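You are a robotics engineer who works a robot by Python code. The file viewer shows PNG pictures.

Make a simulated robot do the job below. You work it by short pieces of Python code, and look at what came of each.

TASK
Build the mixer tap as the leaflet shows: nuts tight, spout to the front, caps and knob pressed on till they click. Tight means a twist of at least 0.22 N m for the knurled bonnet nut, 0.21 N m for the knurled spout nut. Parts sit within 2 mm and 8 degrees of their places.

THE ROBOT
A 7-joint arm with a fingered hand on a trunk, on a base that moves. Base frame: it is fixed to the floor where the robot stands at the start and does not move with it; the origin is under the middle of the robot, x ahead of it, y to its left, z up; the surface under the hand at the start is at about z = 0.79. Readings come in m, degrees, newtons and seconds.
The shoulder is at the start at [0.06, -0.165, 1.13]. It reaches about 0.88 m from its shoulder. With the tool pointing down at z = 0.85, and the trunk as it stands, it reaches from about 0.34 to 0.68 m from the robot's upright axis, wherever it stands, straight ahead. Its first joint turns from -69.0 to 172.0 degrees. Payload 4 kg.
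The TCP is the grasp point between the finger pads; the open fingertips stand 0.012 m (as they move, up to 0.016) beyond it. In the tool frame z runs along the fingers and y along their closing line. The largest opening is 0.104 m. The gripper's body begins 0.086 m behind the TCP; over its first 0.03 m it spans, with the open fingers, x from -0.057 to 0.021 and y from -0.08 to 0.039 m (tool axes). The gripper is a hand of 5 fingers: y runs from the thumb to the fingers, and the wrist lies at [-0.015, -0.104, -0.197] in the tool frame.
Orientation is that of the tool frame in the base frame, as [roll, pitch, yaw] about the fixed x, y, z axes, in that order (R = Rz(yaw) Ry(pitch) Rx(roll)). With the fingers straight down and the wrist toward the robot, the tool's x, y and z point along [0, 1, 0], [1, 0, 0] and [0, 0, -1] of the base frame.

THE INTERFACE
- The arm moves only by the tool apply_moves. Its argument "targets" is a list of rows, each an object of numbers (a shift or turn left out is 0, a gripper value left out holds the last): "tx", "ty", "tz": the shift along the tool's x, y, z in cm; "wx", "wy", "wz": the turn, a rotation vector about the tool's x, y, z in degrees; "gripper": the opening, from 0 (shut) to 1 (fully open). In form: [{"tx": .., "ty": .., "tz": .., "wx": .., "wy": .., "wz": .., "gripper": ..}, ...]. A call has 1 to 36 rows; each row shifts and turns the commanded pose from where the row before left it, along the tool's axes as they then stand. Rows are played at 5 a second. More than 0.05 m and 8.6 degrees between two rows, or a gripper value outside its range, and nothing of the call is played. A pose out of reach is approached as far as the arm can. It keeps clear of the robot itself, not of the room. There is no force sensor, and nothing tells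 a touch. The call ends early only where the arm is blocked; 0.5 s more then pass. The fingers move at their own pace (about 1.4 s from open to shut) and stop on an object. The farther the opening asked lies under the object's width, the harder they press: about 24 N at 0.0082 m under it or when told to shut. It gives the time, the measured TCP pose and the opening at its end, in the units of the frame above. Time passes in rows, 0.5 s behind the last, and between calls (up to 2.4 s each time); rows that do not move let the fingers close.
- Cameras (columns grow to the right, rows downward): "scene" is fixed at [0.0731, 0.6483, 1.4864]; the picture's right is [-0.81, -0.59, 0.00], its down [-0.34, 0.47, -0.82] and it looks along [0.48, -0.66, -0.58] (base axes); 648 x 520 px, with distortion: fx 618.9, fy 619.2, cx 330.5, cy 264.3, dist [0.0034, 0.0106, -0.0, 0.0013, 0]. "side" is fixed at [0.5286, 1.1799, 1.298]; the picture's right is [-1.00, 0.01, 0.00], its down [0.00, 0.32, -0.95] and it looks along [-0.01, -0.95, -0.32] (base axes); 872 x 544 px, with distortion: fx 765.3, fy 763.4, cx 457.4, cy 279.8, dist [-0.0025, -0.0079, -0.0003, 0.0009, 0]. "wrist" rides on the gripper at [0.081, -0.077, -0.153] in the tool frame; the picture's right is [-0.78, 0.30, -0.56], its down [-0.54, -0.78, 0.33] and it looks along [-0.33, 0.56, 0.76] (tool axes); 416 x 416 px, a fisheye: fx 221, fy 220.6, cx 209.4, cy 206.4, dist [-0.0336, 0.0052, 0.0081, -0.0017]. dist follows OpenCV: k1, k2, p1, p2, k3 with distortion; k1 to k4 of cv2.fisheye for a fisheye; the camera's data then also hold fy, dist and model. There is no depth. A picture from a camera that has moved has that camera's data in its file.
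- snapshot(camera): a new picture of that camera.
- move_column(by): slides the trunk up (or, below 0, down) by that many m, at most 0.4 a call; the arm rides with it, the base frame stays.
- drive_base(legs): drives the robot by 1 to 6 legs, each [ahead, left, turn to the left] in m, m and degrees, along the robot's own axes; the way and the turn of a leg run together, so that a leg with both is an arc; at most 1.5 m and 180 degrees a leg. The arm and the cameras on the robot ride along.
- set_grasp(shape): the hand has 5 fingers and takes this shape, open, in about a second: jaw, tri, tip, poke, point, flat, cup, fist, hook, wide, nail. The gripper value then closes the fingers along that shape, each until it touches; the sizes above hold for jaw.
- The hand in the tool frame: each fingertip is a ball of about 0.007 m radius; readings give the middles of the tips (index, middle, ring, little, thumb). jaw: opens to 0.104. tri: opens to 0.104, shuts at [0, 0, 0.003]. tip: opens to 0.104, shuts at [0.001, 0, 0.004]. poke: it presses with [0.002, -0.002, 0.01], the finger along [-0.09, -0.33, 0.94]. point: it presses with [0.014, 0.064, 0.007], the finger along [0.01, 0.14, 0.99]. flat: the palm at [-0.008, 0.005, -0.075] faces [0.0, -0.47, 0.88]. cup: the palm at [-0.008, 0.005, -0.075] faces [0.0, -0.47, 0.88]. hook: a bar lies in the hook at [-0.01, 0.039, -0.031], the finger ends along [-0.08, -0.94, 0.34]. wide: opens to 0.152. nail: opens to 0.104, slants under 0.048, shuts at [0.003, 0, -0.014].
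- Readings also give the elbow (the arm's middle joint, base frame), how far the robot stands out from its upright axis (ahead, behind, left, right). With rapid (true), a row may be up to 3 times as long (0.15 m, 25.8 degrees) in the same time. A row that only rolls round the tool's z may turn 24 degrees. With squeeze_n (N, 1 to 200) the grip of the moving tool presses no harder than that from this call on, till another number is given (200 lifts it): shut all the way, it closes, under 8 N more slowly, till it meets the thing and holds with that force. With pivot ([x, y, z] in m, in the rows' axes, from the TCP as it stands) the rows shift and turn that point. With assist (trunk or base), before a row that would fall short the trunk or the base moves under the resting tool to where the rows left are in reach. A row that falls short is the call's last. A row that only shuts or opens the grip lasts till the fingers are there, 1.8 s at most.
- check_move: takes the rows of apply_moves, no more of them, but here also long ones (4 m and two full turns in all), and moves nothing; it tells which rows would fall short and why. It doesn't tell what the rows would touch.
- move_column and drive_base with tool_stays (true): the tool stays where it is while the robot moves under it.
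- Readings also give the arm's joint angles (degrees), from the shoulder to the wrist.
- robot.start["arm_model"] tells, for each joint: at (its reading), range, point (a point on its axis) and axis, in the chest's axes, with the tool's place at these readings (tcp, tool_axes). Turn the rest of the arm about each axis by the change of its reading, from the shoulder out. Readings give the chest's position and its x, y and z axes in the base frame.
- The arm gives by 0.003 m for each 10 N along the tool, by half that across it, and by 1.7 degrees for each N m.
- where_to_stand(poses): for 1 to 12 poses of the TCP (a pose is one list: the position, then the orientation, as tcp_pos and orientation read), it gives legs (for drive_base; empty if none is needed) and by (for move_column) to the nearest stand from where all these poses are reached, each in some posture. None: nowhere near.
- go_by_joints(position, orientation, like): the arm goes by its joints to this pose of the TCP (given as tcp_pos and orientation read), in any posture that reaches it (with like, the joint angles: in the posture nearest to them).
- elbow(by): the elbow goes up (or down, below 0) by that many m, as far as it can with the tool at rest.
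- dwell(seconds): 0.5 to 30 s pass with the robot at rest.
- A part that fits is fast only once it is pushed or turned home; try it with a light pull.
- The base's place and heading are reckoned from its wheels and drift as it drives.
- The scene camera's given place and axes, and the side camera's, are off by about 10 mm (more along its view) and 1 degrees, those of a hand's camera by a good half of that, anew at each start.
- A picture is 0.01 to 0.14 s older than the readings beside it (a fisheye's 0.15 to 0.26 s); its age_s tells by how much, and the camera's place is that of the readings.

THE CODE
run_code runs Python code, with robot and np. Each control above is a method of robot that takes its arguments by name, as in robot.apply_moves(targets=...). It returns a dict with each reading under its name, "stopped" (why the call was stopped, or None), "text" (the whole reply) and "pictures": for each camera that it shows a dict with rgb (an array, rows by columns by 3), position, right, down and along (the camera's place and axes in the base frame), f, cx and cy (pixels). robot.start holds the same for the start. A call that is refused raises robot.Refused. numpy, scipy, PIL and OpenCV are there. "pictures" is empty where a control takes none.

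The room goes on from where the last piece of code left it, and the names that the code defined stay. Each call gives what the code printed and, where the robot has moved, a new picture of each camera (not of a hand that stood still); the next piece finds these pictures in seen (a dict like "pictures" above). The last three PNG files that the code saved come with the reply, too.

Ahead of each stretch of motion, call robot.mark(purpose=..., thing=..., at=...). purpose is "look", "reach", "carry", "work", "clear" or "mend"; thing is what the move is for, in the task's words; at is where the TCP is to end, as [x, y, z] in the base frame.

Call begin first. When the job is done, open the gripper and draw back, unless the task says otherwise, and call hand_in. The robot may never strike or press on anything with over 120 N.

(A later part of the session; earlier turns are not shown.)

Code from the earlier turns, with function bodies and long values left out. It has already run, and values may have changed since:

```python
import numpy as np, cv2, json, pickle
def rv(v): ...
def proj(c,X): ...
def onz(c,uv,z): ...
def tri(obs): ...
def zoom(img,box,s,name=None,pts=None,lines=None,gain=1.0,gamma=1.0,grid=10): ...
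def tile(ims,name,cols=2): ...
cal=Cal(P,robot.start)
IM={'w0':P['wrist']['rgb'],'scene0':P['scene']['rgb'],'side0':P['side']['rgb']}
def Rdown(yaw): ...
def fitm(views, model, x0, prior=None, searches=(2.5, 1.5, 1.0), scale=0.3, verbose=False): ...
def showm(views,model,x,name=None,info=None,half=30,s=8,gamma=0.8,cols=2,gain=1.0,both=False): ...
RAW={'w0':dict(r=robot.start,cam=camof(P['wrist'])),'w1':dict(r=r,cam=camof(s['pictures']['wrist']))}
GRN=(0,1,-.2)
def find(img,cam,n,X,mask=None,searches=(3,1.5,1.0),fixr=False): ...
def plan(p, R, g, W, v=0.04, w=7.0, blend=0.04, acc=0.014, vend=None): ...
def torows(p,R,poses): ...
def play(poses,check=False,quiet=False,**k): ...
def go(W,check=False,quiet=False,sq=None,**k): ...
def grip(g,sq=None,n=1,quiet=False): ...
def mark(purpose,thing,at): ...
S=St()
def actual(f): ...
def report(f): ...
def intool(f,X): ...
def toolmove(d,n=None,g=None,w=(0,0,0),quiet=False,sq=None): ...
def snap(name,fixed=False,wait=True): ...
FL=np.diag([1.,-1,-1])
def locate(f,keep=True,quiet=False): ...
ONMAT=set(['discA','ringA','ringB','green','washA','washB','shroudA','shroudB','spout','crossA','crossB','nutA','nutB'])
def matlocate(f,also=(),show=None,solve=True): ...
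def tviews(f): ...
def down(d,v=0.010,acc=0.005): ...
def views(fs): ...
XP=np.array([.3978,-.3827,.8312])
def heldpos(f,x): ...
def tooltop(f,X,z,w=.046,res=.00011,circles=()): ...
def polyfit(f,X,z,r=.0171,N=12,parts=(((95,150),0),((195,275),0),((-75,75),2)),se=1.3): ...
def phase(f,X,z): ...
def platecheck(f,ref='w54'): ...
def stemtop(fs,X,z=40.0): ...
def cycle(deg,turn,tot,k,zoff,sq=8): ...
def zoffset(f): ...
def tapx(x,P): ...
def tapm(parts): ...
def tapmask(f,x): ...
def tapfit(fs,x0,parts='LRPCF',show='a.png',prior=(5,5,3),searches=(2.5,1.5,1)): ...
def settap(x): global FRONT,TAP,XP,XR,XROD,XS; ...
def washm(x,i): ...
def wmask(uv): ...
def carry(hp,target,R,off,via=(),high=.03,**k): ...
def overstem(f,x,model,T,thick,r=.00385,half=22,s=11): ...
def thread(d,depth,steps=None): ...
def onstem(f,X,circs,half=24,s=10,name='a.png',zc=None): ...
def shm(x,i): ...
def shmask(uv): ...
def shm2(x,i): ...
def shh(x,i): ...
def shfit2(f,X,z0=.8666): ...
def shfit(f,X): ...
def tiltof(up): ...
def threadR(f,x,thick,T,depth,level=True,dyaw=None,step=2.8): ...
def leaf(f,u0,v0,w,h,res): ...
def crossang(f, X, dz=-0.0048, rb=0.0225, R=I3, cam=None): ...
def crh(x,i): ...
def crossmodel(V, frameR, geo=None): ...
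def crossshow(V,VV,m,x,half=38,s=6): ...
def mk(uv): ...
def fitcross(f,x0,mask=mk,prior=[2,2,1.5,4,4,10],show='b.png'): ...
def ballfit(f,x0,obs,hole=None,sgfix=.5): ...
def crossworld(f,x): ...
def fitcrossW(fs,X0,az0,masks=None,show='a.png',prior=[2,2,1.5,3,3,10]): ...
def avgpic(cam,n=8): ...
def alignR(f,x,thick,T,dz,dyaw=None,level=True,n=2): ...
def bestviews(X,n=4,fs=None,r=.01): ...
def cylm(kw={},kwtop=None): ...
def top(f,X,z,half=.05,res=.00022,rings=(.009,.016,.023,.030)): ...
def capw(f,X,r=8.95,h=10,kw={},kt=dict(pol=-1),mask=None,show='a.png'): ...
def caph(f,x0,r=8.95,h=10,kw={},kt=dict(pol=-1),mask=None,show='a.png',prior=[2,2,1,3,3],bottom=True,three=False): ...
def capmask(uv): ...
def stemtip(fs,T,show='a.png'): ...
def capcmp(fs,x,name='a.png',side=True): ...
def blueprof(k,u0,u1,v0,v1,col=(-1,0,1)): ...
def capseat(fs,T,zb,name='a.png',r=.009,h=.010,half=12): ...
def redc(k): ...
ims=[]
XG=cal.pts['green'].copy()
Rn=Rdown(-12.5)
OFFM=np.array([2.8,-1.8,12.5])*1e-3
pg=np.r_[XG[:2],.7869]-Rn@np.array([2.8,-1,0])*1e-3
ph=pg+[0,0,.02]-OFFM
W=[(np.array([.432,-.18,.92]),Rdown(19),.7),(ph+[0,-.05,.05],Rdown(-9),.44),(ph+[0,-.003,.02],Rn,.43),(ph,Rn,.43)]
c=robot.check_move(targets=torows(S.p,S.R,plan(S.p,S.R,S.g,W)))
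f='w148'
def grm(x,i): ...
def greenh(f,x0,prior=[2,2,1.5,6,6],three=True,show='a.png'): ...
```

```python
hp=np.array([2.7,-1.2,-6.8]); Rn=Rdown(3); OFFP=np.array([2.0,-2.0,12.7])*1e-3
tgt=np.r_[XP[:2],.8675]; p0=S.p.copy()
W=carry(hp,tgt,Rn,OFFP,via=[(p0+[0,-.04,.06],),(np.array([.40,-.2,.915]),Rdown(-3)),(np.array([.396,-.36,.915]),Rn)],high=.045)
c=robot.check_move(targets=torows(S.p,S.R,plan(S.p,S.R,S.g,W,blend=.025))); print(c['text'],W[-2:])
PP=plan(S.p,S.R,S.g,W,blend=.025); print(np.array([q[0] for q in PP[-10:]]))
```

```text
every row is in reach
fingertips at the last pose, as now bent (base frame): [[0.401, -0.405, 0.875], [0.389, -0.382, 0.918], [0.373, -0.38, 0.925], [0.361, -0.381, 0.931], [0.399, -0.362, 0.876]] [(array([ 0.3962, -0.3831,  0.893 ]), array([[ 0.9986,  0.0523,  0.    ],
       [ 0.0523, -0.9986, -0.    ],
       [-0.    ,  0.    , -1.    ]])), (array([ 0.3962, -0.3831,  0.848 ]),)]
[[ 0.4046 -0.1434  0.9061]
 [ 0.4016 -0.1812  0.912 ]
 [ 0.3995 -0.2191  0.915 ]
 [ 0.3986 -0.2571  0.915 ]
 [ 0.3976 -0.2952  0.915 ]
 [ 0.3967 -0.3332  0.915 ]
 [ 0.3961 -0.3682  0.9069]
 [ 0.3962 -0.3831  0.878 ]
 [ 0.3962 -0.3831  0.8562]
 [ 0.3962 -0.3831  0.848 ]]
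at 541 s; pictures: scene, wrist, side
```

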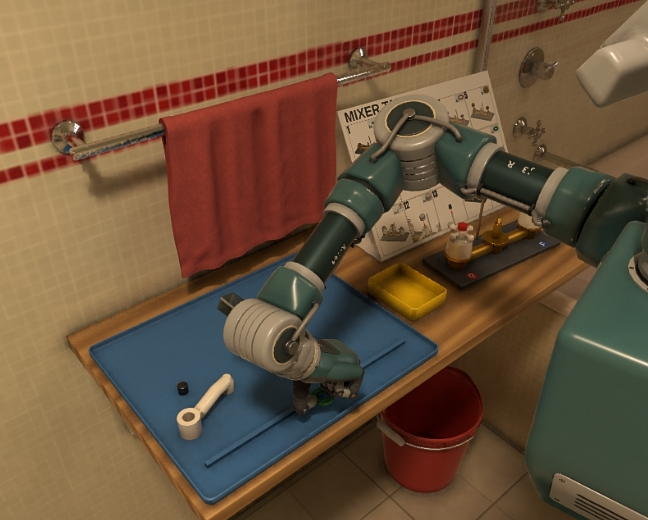

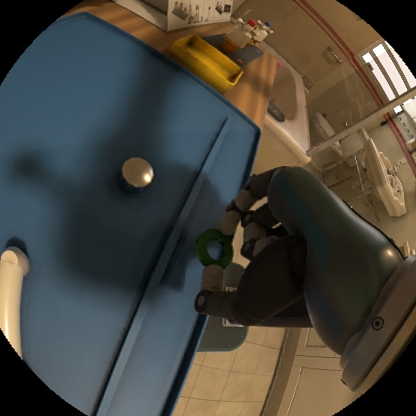

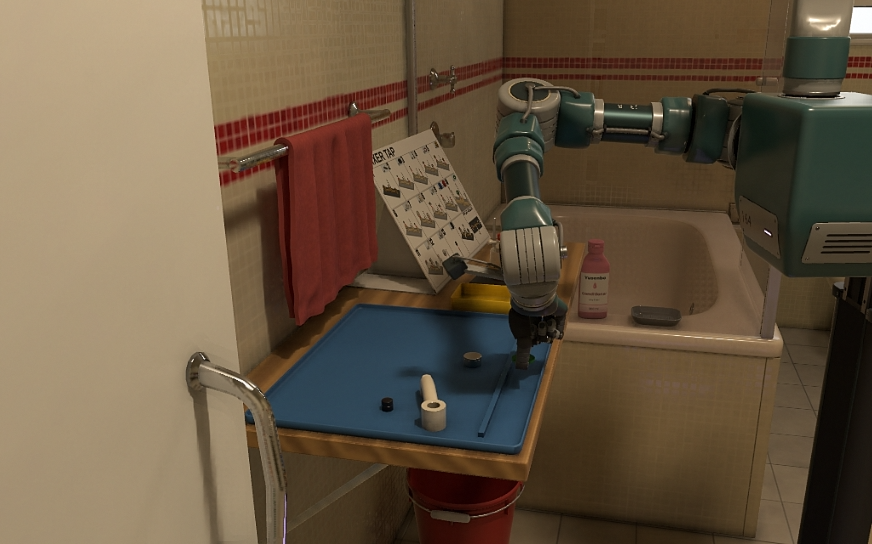

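```python
pe=W[-1][0].copy()
W2=W[:-2]+[(pe+[0,0,.045],Rn),(pe+[0,0,.016],)]
PP=plan(S.p,S.R,S.g,W2,blend=.025)+[(pe+[0,0,z*1e-3],Rn,0) for z in (11,6,2,0)]
play(PP)
snap('w149',True); f='w149'; locate(f); report(f); print(RAW[f]['r']['fingertips'])
xg=greenh(f,[2.7,-1.2,-8.7,0,0],prior=[1.5,1.5,.6,3,3],show='b.png')
print('ring centre',heldpos(f,xg),'vs post',(heldpos(f,xg)-XP)*1e3)
onstem(f,XP,[(.8312,.0262),(.8312,.0075),(.8605,.0075),(.875,.0038)],half=34,s=7,zc=.855)
```

```text
23 rows t 546.3 tcp [0.3981, -0.3861, 0.8607] [-180.0, -0.2, 2.7] err [ 1.9 -3.  12.7] [ 0.  -0.2 -0.3] w 0.0273 q [118.2, 95.3, -128.4, 108.8, -131.9, 89.9, -74.9] chest 1.131 stop None turn [270.0, -70.0] []
w149 cam-derived minus cmd [ 2.18 -2.79 11.69] [ 0.21 -0.09 -0.16]  reading minus cmd [ 1.92 -3.04 12.8 ] [ 0.01 -0.2  -0.3 ]
w149 marks 67 rms 0.064 dp [ 0.21  0.35  0.3   0.04  0.03 -0.08]
w149 act [ 0.3984 -0.3856  0.8606] | act-cam [0.1 0.2 0.9] [ 0.04  0.03 -0.08] | act-read [ 0.3  0.5 -0.2] [0.24 0.14 0.06] | act-cmd [ 2.3 -2.6 12.6] [ 0.25 -0.06 -0.24]
[[0.0024, 0.0203, -0.0139], [-0.0097, -0.0038, -0.0567], [-0.0252, -0.0062, -0.0644], [-0.0373, -0.0062, -0.0709], [0.0022, -0.0237, -0.0149]]
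green [ 3.78 -1.15 -8.38 -1.37 -6.06] [0.41 0.4  0.78 1.1  1.03] 0.23 [(0, 0, 100, 0.01), (0, 1, 38, -0.38)]
ring centre [ 0.4022 -0.3843  0.8689] vs post [ 1.3356 -0.6077 37.744 ]
at 547 s; pictures: scene, wrist, side, b.png, a.png
```

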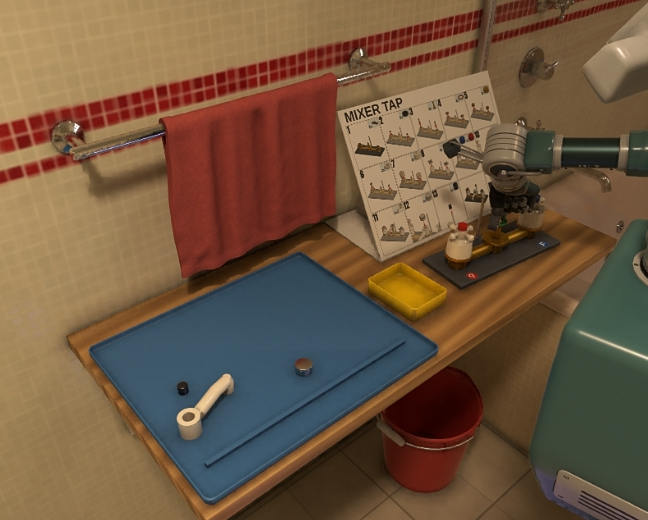

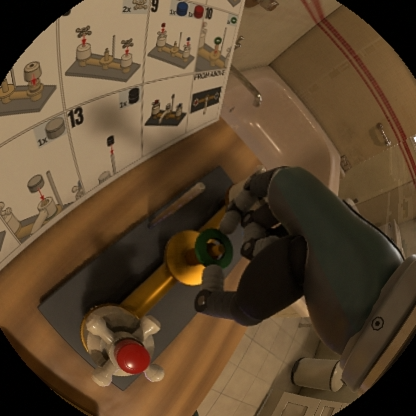

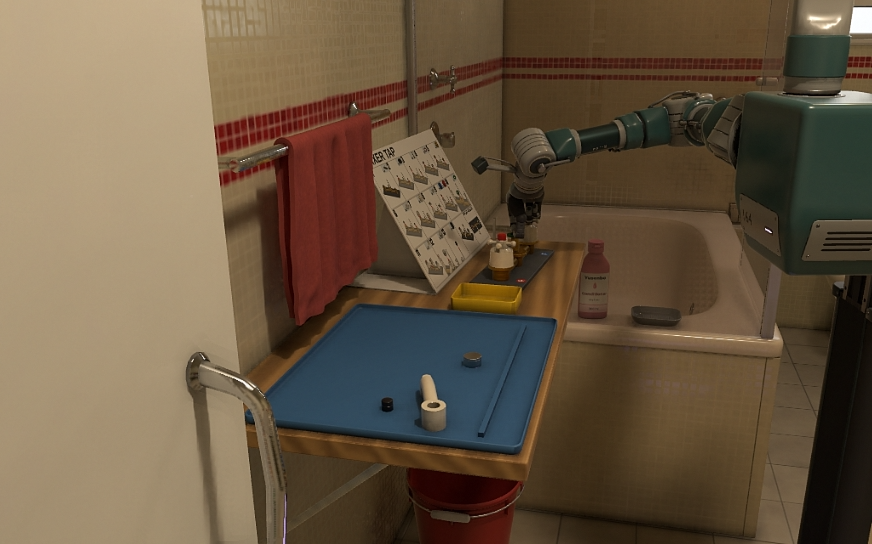

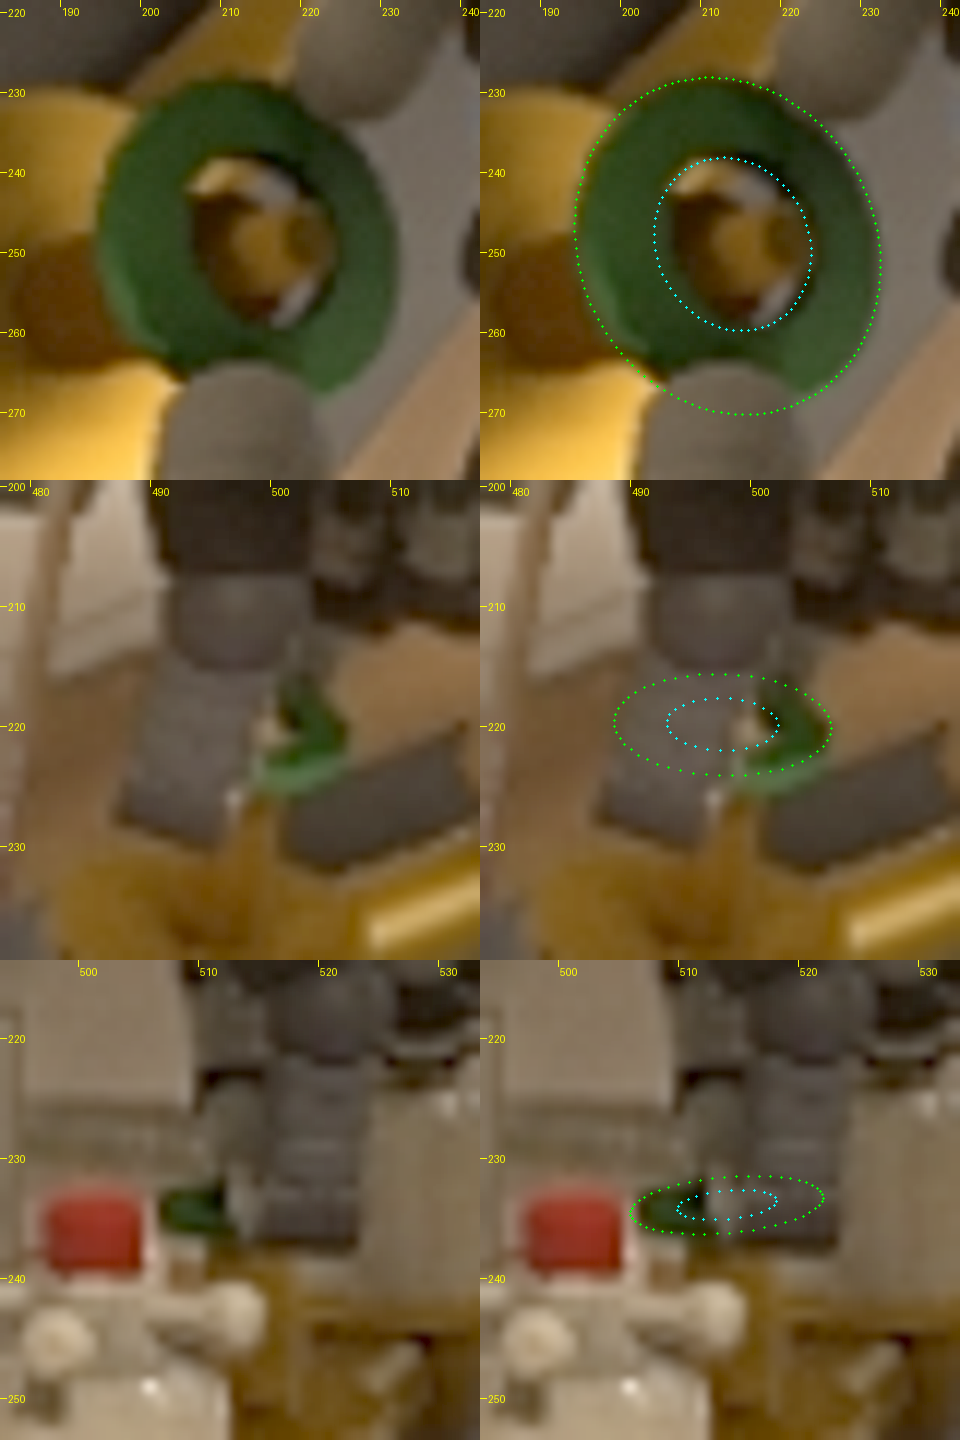

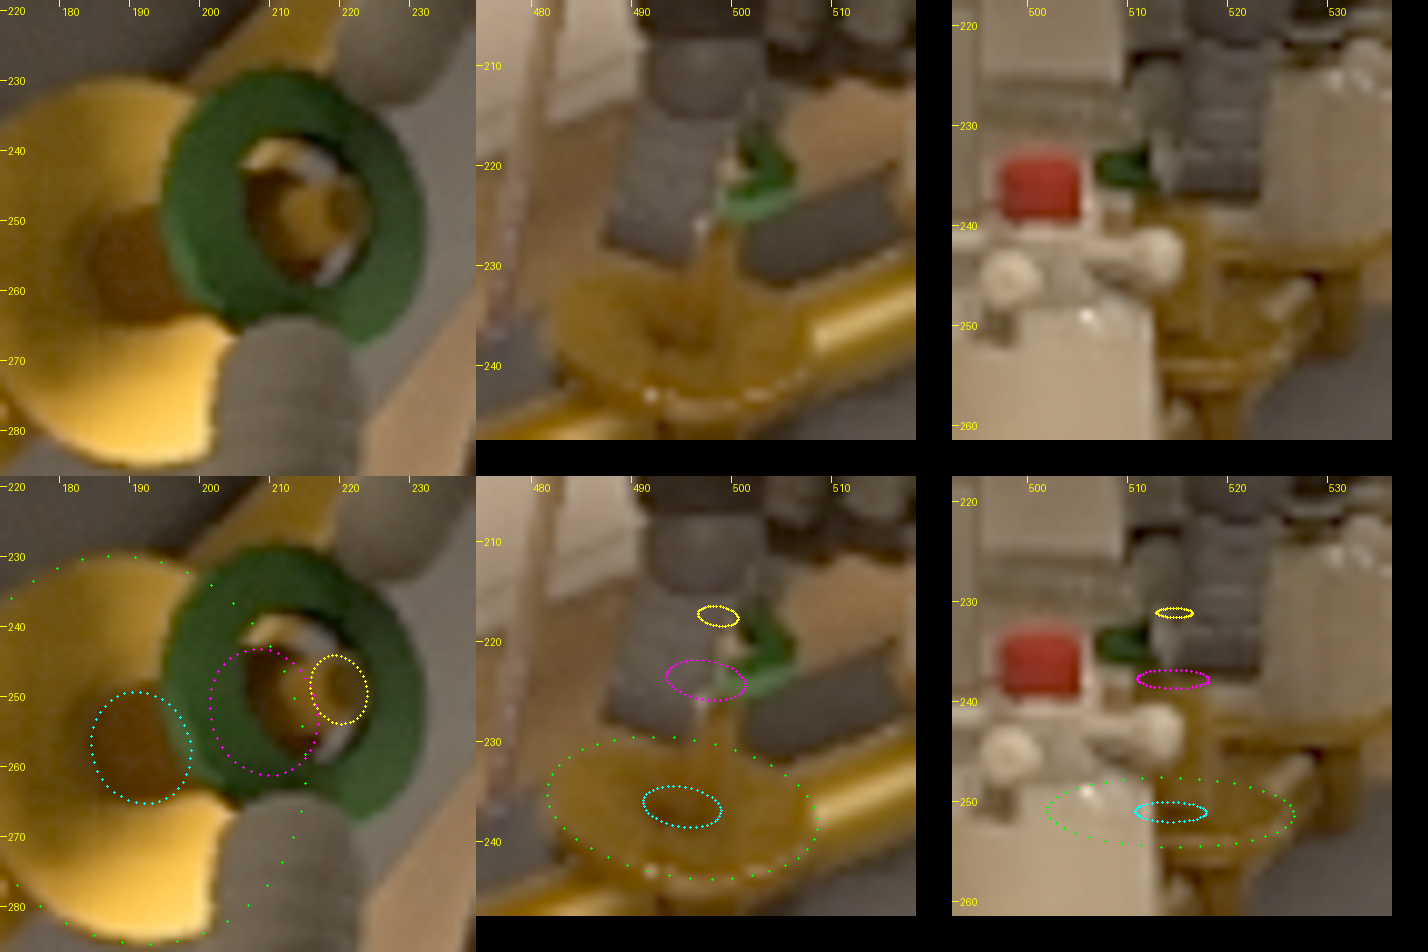

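```python
thread([-.8,.55],13,steps=[2.5,5.5,9,13])
snap('w150',True); f='w150'; locate(f); report(f); print(RAW[f]['r']['fingertips'])
xg=greenh(f,[3.3,-1.2,-8.5,-1,-4],prior=[1.5,1.5,.6,3,3],show='b.png')
print('ring centre',heldpos(f,xg),'vs post',(heldpos(f,xg)-XP)*1e3)
```

```text
5 rows t 548.3 tcp [0.3967, -0.3844, 0.8479] [-180.0, -0.2, 2.7] err [ 1.3 -1.9 12.9] [ 0.  -0.2 -0.3] w 0.0273 q [116.7, 94.7, -129.5, 108.4, -132.3, 88.0, -73.3] chest 1.131 stop None turn [270.0, -70.0] []
w150 cam-derived minus cmd [ 3.31 -3.98 13.5 ] [ 0.15 -0.07 -0.25]  reading minus cmd [ 1.42 -1.99 12.9 ] [ 0.01 -0.2  -0.3 ]
w150 marks 58 rms 0.068 dp [0.56 0.4  0.2  0.09 0.02 0.  ]
w150 act [ 0.3983 -0.3851  0.8484] | act-cam [-0.4  1.4 -0.1] [0.09 0.02 0.  ] | act-read [ 1.5 -0.6  0.5] [0.23 0.15 0.06] | act-cmd [ 2.9 -2.6 13.4] [ 0.24 -0.05 -0.24]
[[0.0024, 0.0203, -0.0139], [-0.0097, -0.0038, -0.0567], [-0.0251, -0.0055, -0.0643], [-0.0373, -0.0058, -0.0688], [0.0007, -0.0232, -0.0136]]
green [ 3.7  -1.46 -8.54 -3.3  -6.86] [0.37 0.38 0.67 2.05 1.37] 0.26 [(0, 0, 85, -0.04), (0, 1, 18, 0.21)]
ring centre [ 0.4019 -0.3835  0.8569] vs post [ 1.102   0.2248 25.7483]
at 549 s; pictures: scene, wrist, side, b.png
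```

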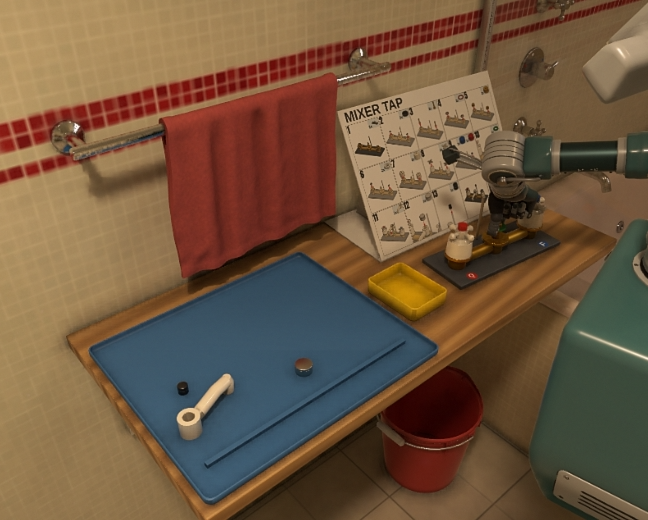

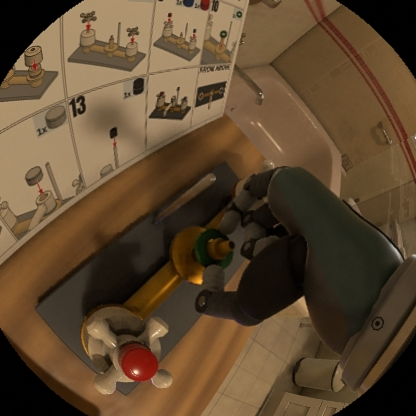

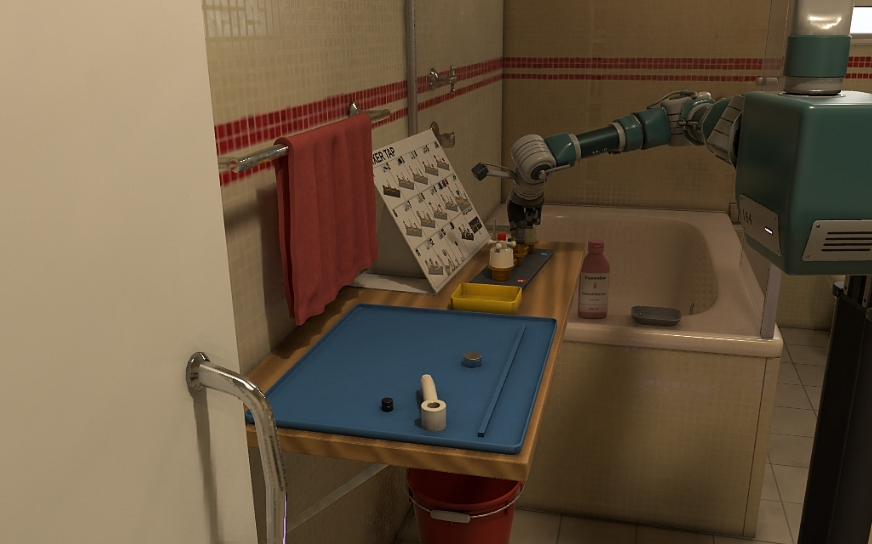

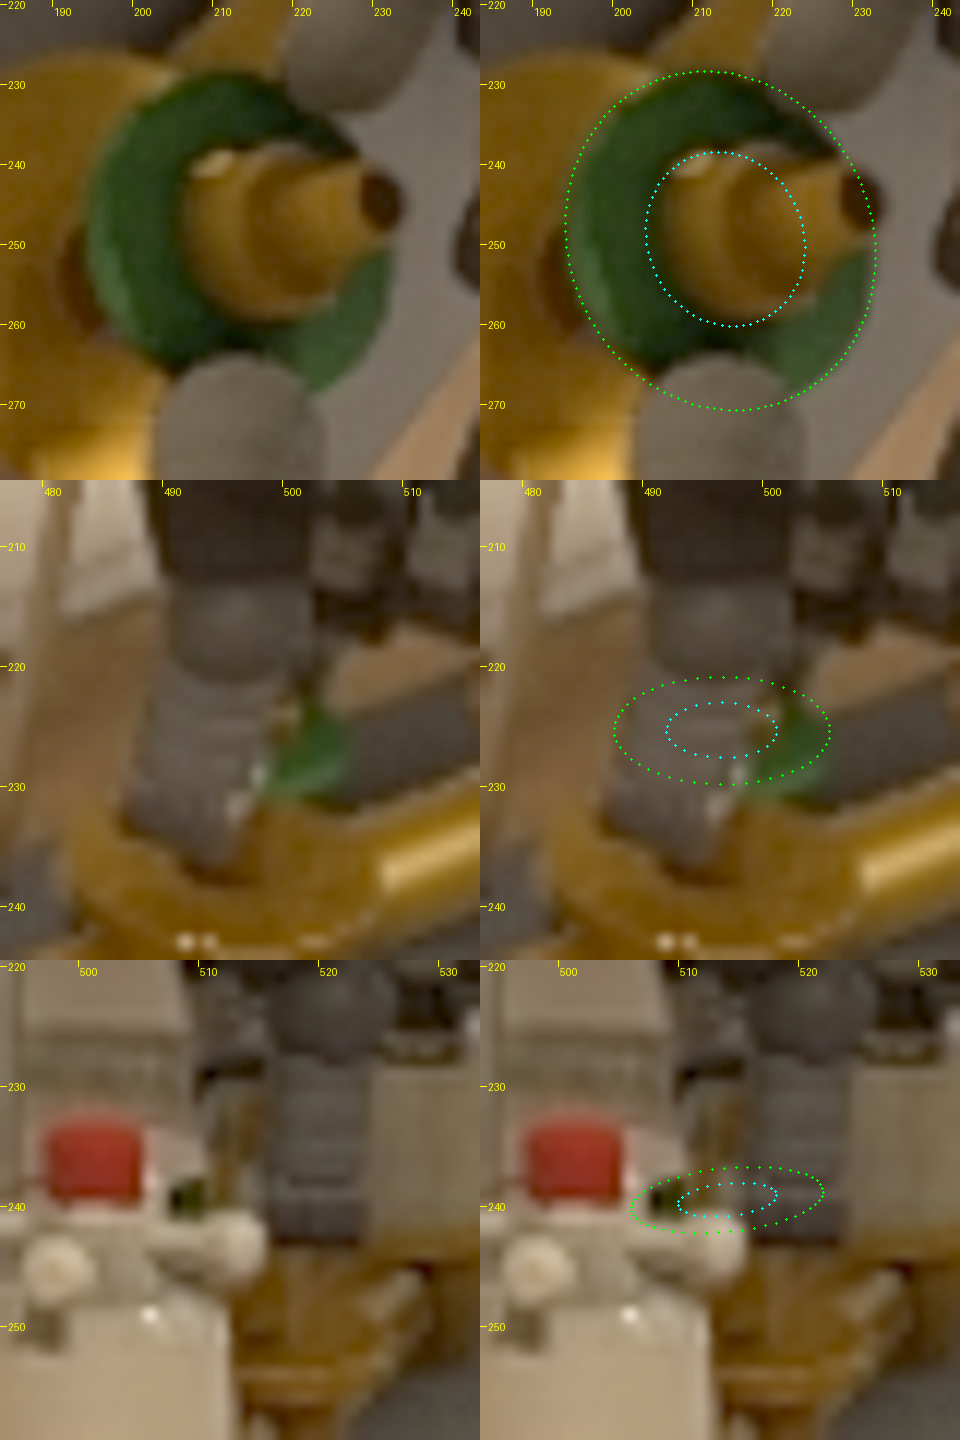

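```python
piv=np.array([3.3,-1.3,-8.5])*1e-3; c0=S.p+S.R@piv; R0=S.R.copy()
PP=[]
for z,a in ((3,1.5),(8,3.5),(13.5,5),(18,5),(21.3,5)):
    R=R0@rv([0,a,0]); PP.append((c0+[-.0005,0,-z*1e-3]-R@piv,R,0))
mark('carry','green ring',[.398,-.385,.827])
play(PP)
snap('w151',True); f='w151'; locate(f); report(f); print(RAW[f]['r']['fingertips'])
xg=greenh(f,[3.5,-1.3,-8.5,-2,-5],prior=[1.5,1.5,.6,3,3],show='b.png')
print('ring centre',heldpos(f,xg),'vs post',(heldpos(f,xg)-XP)*1e3)
```

```text
5 rows t 550.0 tcp [0.3978, -0.3863, 0.8269] [180.0, -4.9, 2.7] err [ 2.2 -3.8 13.5] [-0.   0.1 -0.3] w 0.0272 q [108.1, 96.2, -125.3, 109.7, -135.7, 81.2, -67.7] chest 1.1312 stop None turn [270.0, -70.0] []
w151 cam-derived minus cmd [ 2.97 -3.63 14.22] [ 0.04 -0.03 -0.18]  reading minus cmd [ 2.06 -4.03 13.26] [-0.   0.1 -0.3]
w151 marks 55 rms 0.067 dp [ 0.5   0.93  0.28  0.08  0.08 -0.06]
w151 act [ 0.3986 -0.3854  0.8275] | act-cam [ 0.   0.7 -0.2] [ 0.08  0.08 -0.06] | act-read [0.9 1.1 0.8] [ 0.13 -0.05  0.06] | act-cmd [ 3.  -2.9 14. ] [ 0.12  0.05 -0.24]
[[0.0024, 0.0203, -0.0139], [-0.0097, -0.0038, -0.0567], [-0.0251, -0.0055, -0.0643], [-0.0373, -0.0058, -0.0688], [0.0007, -0.0232, -0.0136]]
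green [ 3.69 -1.48 -8.61 -5.16 -6.62] [0.47 0.56 0.76 3.82 2.18] 0.25 [(0, 0, 64, 0.02), (0, 1, 2, 0.83)]
ring centre [ 0.4015 -0.3838  0.8364] vs post [ 0.6848 -0.0508  5.1637]
at 551 s; pictures: scene, wrist, side, b.png
```

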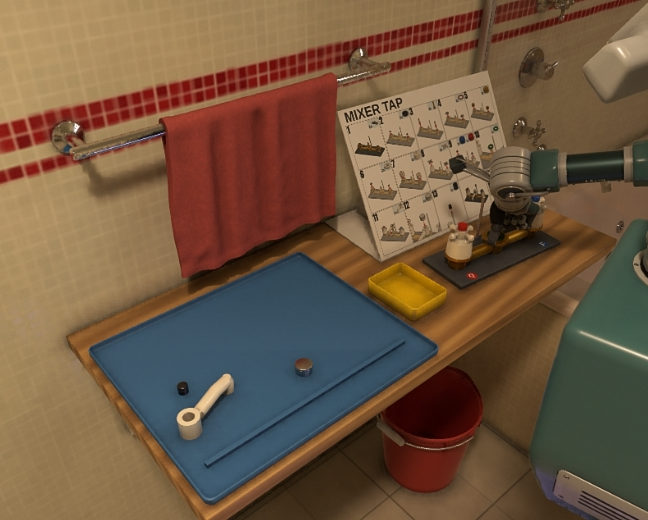

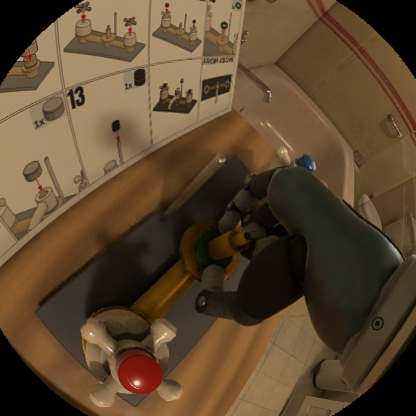

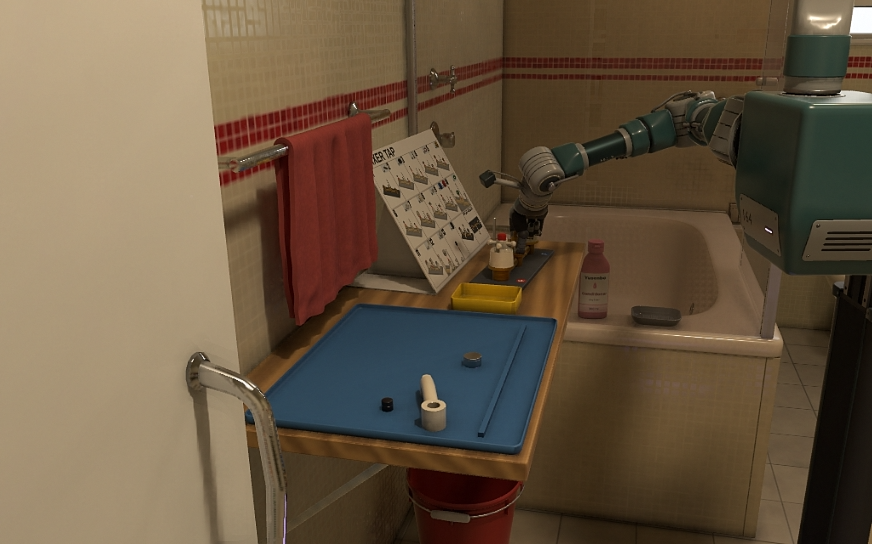

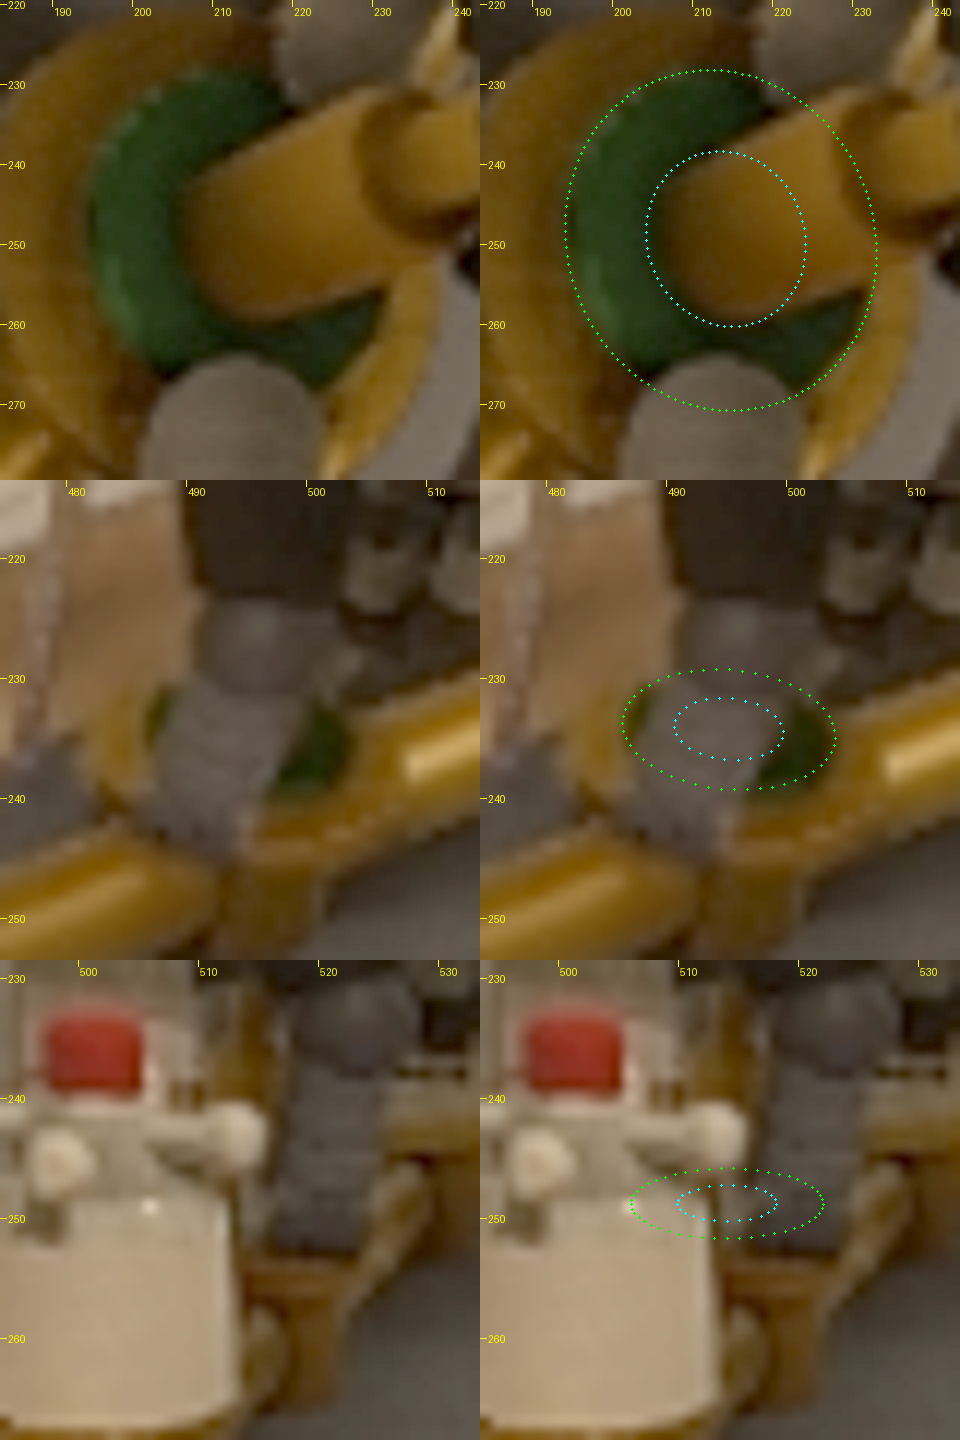

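```python
p=S.p.copy()
play([(p+[-.0003,0,-.0016],S.R,0)])
mark('clear','green ring',[.396,-.385,.90])
grip(.40,sq=5,n=1)
p=S.p.copy()
play([(p+np.array(d)*1e-3,S.R,.40) for d in [(-.3,0,5),(-1.5,0,16),(-3,0,34),(-4,0,54),(-4,0,68),(-4,0,74)]])
snap('w152',True); f='w152'; locate(f); report(f)
Xw,x,inf,m=find(IM[f],cal.cam(f),'green',np.r_[XP[:2],.834]); print((Xw-XP)*1e3,x,inf['rms'])
onstem(f,XP,[(.8312,.0262),(.8347,.017),(.8605,.0075),(.875,.0025)],half=34,s=7,zc=.845)
```

```text
1 rows t 550.9 tcp [0.398, -0.385, 0.8263] [179.9, -5.0, 2.7] err [ 2.7 -2.5 14.5] [-0.1 -0.  -0.3] w 0.0274 q [107.9, 96.3, -125.4, 109.7, -135.9, 80.9, -67.4] chest 1.1313 stop None turn [270.0, -70.0] []
1 rows t 552.4 tcp [0.3976, -0.3852, 0.8263] [-179.9, -4.9, 2.7] err [ 2.3 -2.7 14.5] [ 0.1  0.1 -0.3] w 0.0443 q [107.9, 96.3, -125.3, 109.6, -135.7, 80.8, -67.6] chest 1.1312 stop None turn [270.0, -70.0] []
6 rows t 554.0 tcp [0.392, -0.3849, 0.9008] [180.0, -4.9, 2.7] err [ 0.7 -2.4 15. ] [-0.   0.1 -0.3] w 0.0422 q [110.6, 99.8, -113.8, 113.4, -131.9, 91.6, -76.7] chest 1.1312 stop None turn [270.0, -70.0] []
w152 cam-derived minus cmd [ 1.96 -3.46 13.7 ] [ 0.02  0.11 -0.19]  reading minus cmd [ 0.46 -2.43 14.66] [-0.   0.1 -0.3]
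w152 marks 82 rms 0.062 dp [ 0.48  0.21  0.28  0.11 -0.07 -0.05]
w152 act [ 0.393  -0.3852  0.9003] | act-cam [-0.3  0.7  0.8] [ 0.11 -0.07 -0.05] | act-read [ 1.2 -0.3 -0.2] [ 0.14 -0.06  0.05] | act-cmd [ 1.7 -2.7 14.5] [ 0.13  0.05 -0.25]
[-0.7427 -1.3567  2.8   ] [ 400.0757 -385.0779   17.1188    9.5218] 0.32341356398249904
at 555 s; pictures: scene, wrist, side, a.png
```

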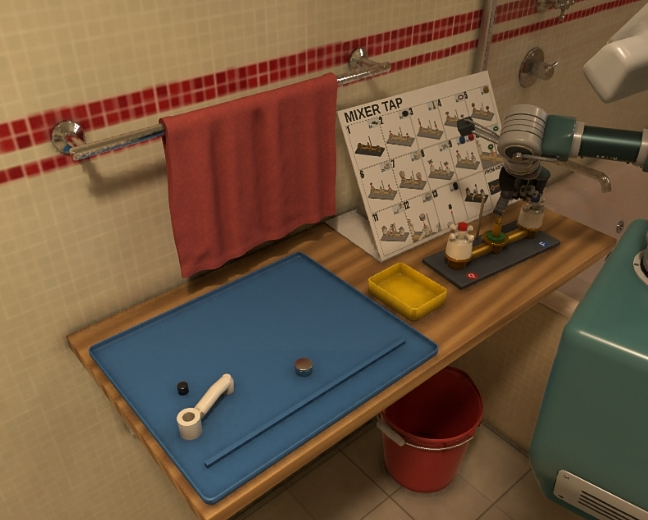

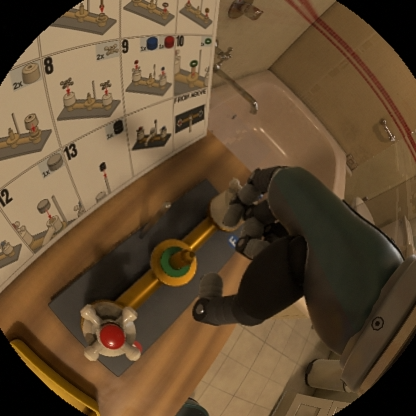

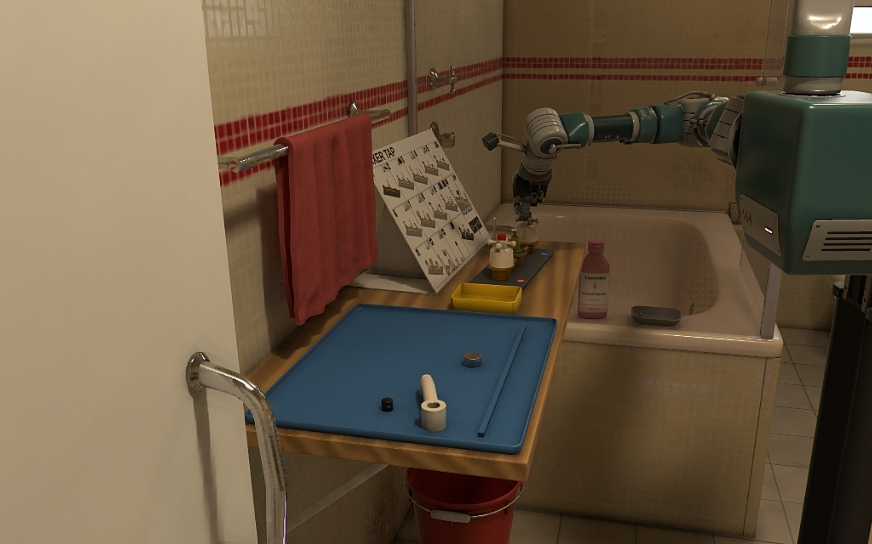

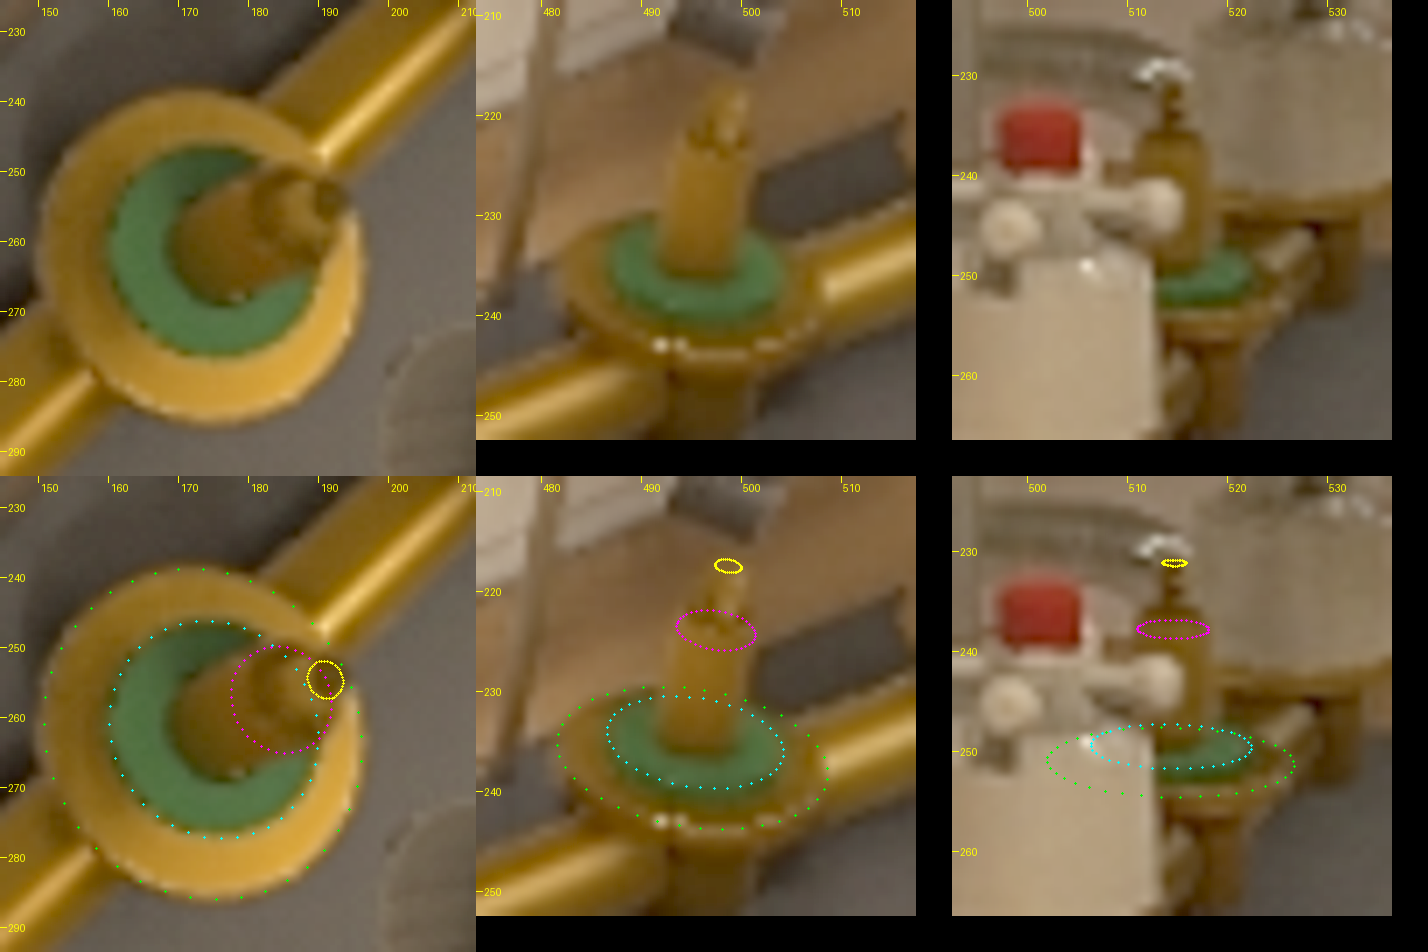

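```python
XSP=cal.pts['spout'].copy(); mid=XSP+.05*np.array([np.cos(np.radians(-75)),np.sin(np.radians(-75)),0])
print(XSP,bestviews(XSP,8,r=.02),bestviews(mid,6,r=.06))
IM['sceneA152']=avgpic('scene'); IM['sideA152']=avgpic('side')
ims=[]
for k in ['sceneA152','sideA152']+[b for a,b in bestviews(mid,4,r=.06)]:
    im,c=views([k])[0]; u=np.round(proj(c,mid-[0,0,.01])); h=45 if c['model']!='fisheye' else 75
    ims.append(zoom(im,(u[0]-h,u[1]-h,u[0]+h,u[1]+h),int(600/2/h),gamma=.7))
tile(ims,'a.png',3)
```

```text
[0.5595 0.2916 0.8236] [(0.434, 'w1'), (0.715, 'w61'), (0.715, 'w64'), (0.717, 'w58'), (0.719, 'w67'), (0.719, 'w76'), (0.72, 'w75'), (0.724, 'w74')] [(0.431, 'w1'), (0.674, 'w61'), (0.674, 'w64'), (0.675, 'w58'), (0.677, 'w67'), (0.678, 'w75')]
at 555 s; pictures: a.png
```

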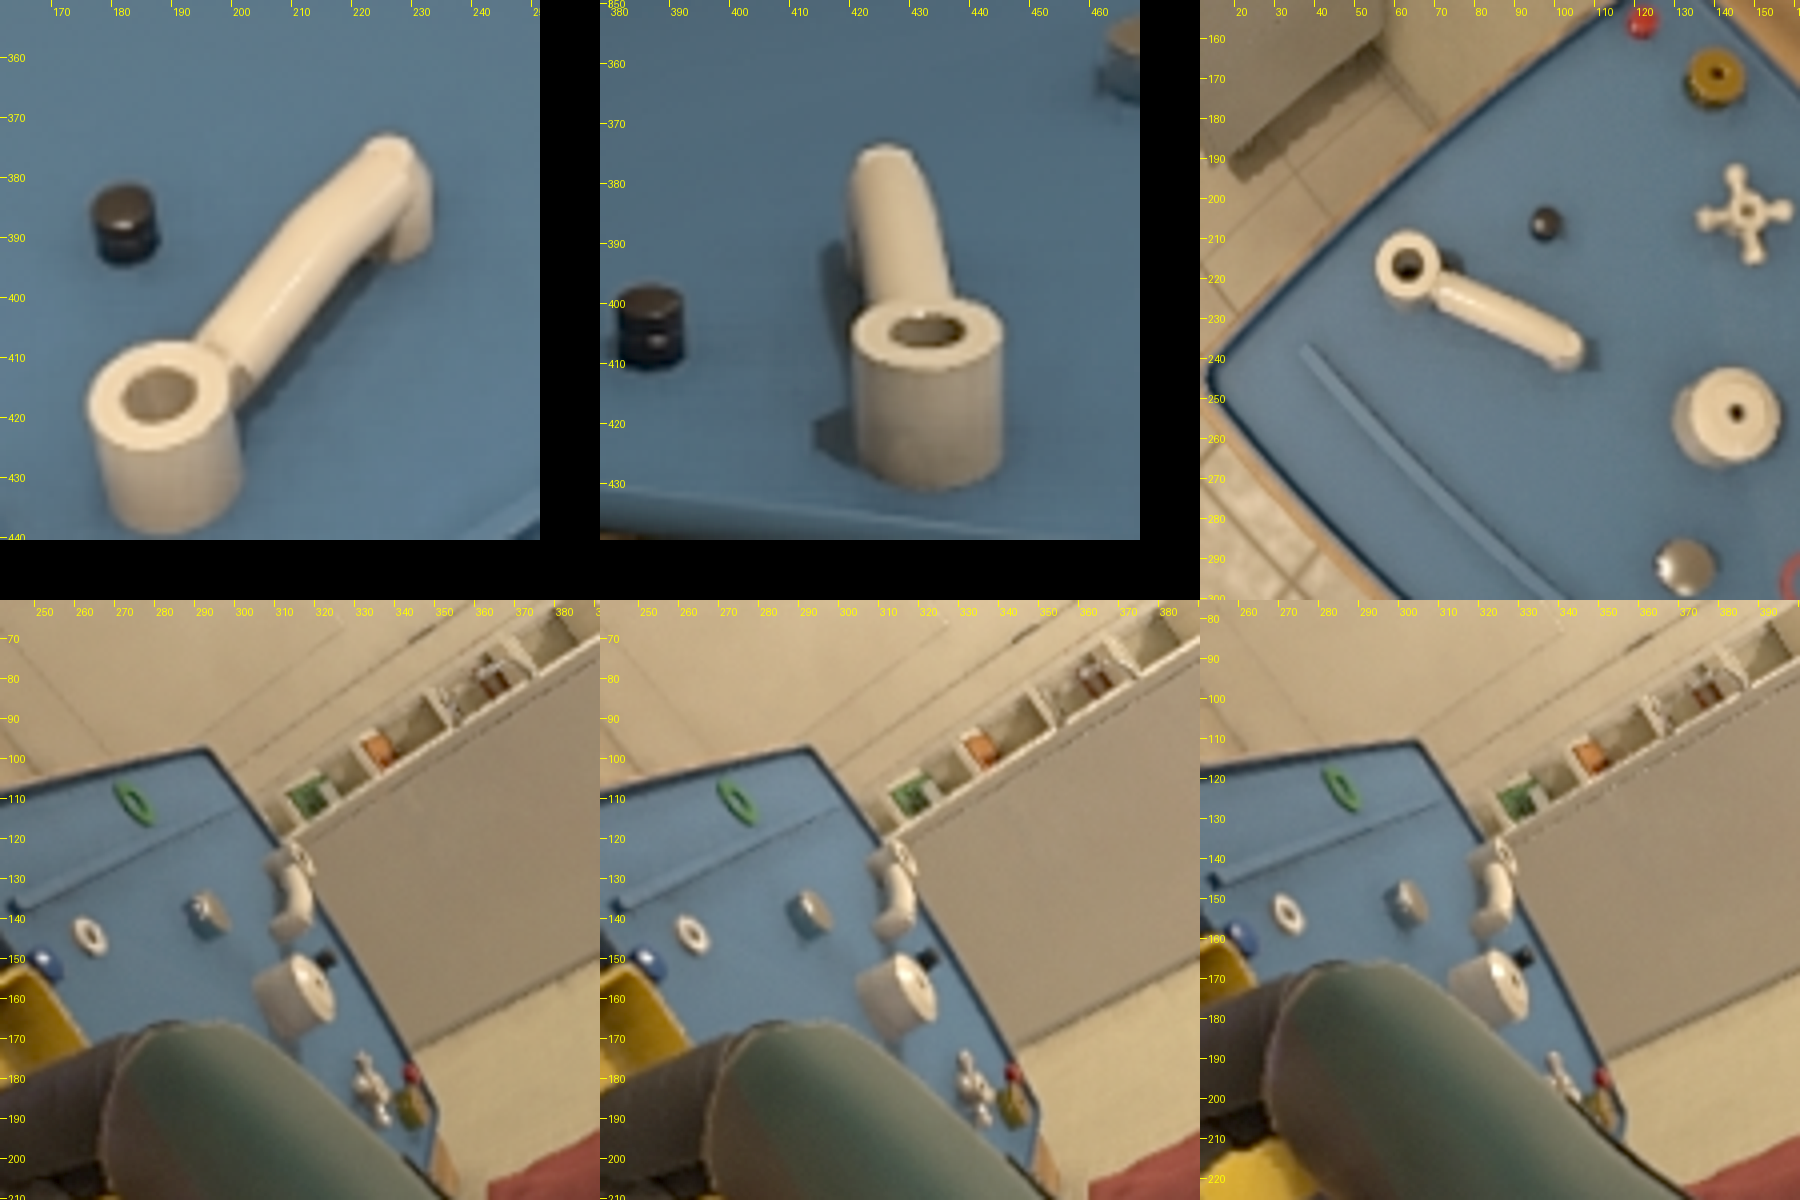

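```python
cs,cd=cal.cam('scene'),cal.cam('side')
# nozzle: bottom centre from the scene picture
Nz=onz(cs,np.array([227.6,390.3]),.7941); print('nozzle base',Nz,'az',np.degrees(np.arctan2(*(Nz-XSP)[1::-1])),'len',np.linalg.norm((Nz-XSP)[:2]))
T,e=tri([(cs,(226,375.5)),(cd,(426,375.5))]); print('tip top',T,e,'az',np.degrees(np.arctan2(*(T-XSP)[1::-1])),np.linalg.norm((T-XSP)[:2]))
def hubm(x,i):
    c=np.array(x[:3])*1e-3; R=rv([x[3],x[4],0]); ro,ri,h=np.array(x[5:8])*1e-3
    return c,R,[dict(r=ri,z=0,pol=1),dict(r=ro,z=0,pol=-1),dict(r=ro,z=-h,a=(-75,75),pol=0)]+[dict(r=ro,z=(-h*.9,-h*.1),side=s) for s in(1,-1)]
V=views(['sceneA152','sideA152','w1'])
xs,inf=fitm(V,hubm,list(XSP*1e3)+[0,0,16,8.25,29.5],prior=[2,2,2,3,3,1,1,2],searches=(2,1.2,1)); print(xs.round(2),inf['sd'].round(2),inf['rms'])
ims=showm(V,hubm,xs,half=22,s=10,gamma=.7)
for k in ('w117','w107','w141','w116'):
    ims.append(top(k,mid,.812,half=.075,res=.00034,rings=()))
tile(ims,'a.png',4)
```

```text
nozzle base [0.5705 0.205  0.7941] az -82.78455606727269 len 0.08728239007219275
tip top [0.5714 0.2037 0.8234] [array([0.05 , 0.151]), array([-0.1084, -0.1284])] az -82.3182901336092 0.08878139835842022
[559.5  291.67 823.65  -0.57  -0.37  15.89   8.32  29.51] [0.07 0.09 0.09 0.34 0.28 0.05 0.09 0.17] 0.13448857447514154
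at 555 s; pictures: a.png
```

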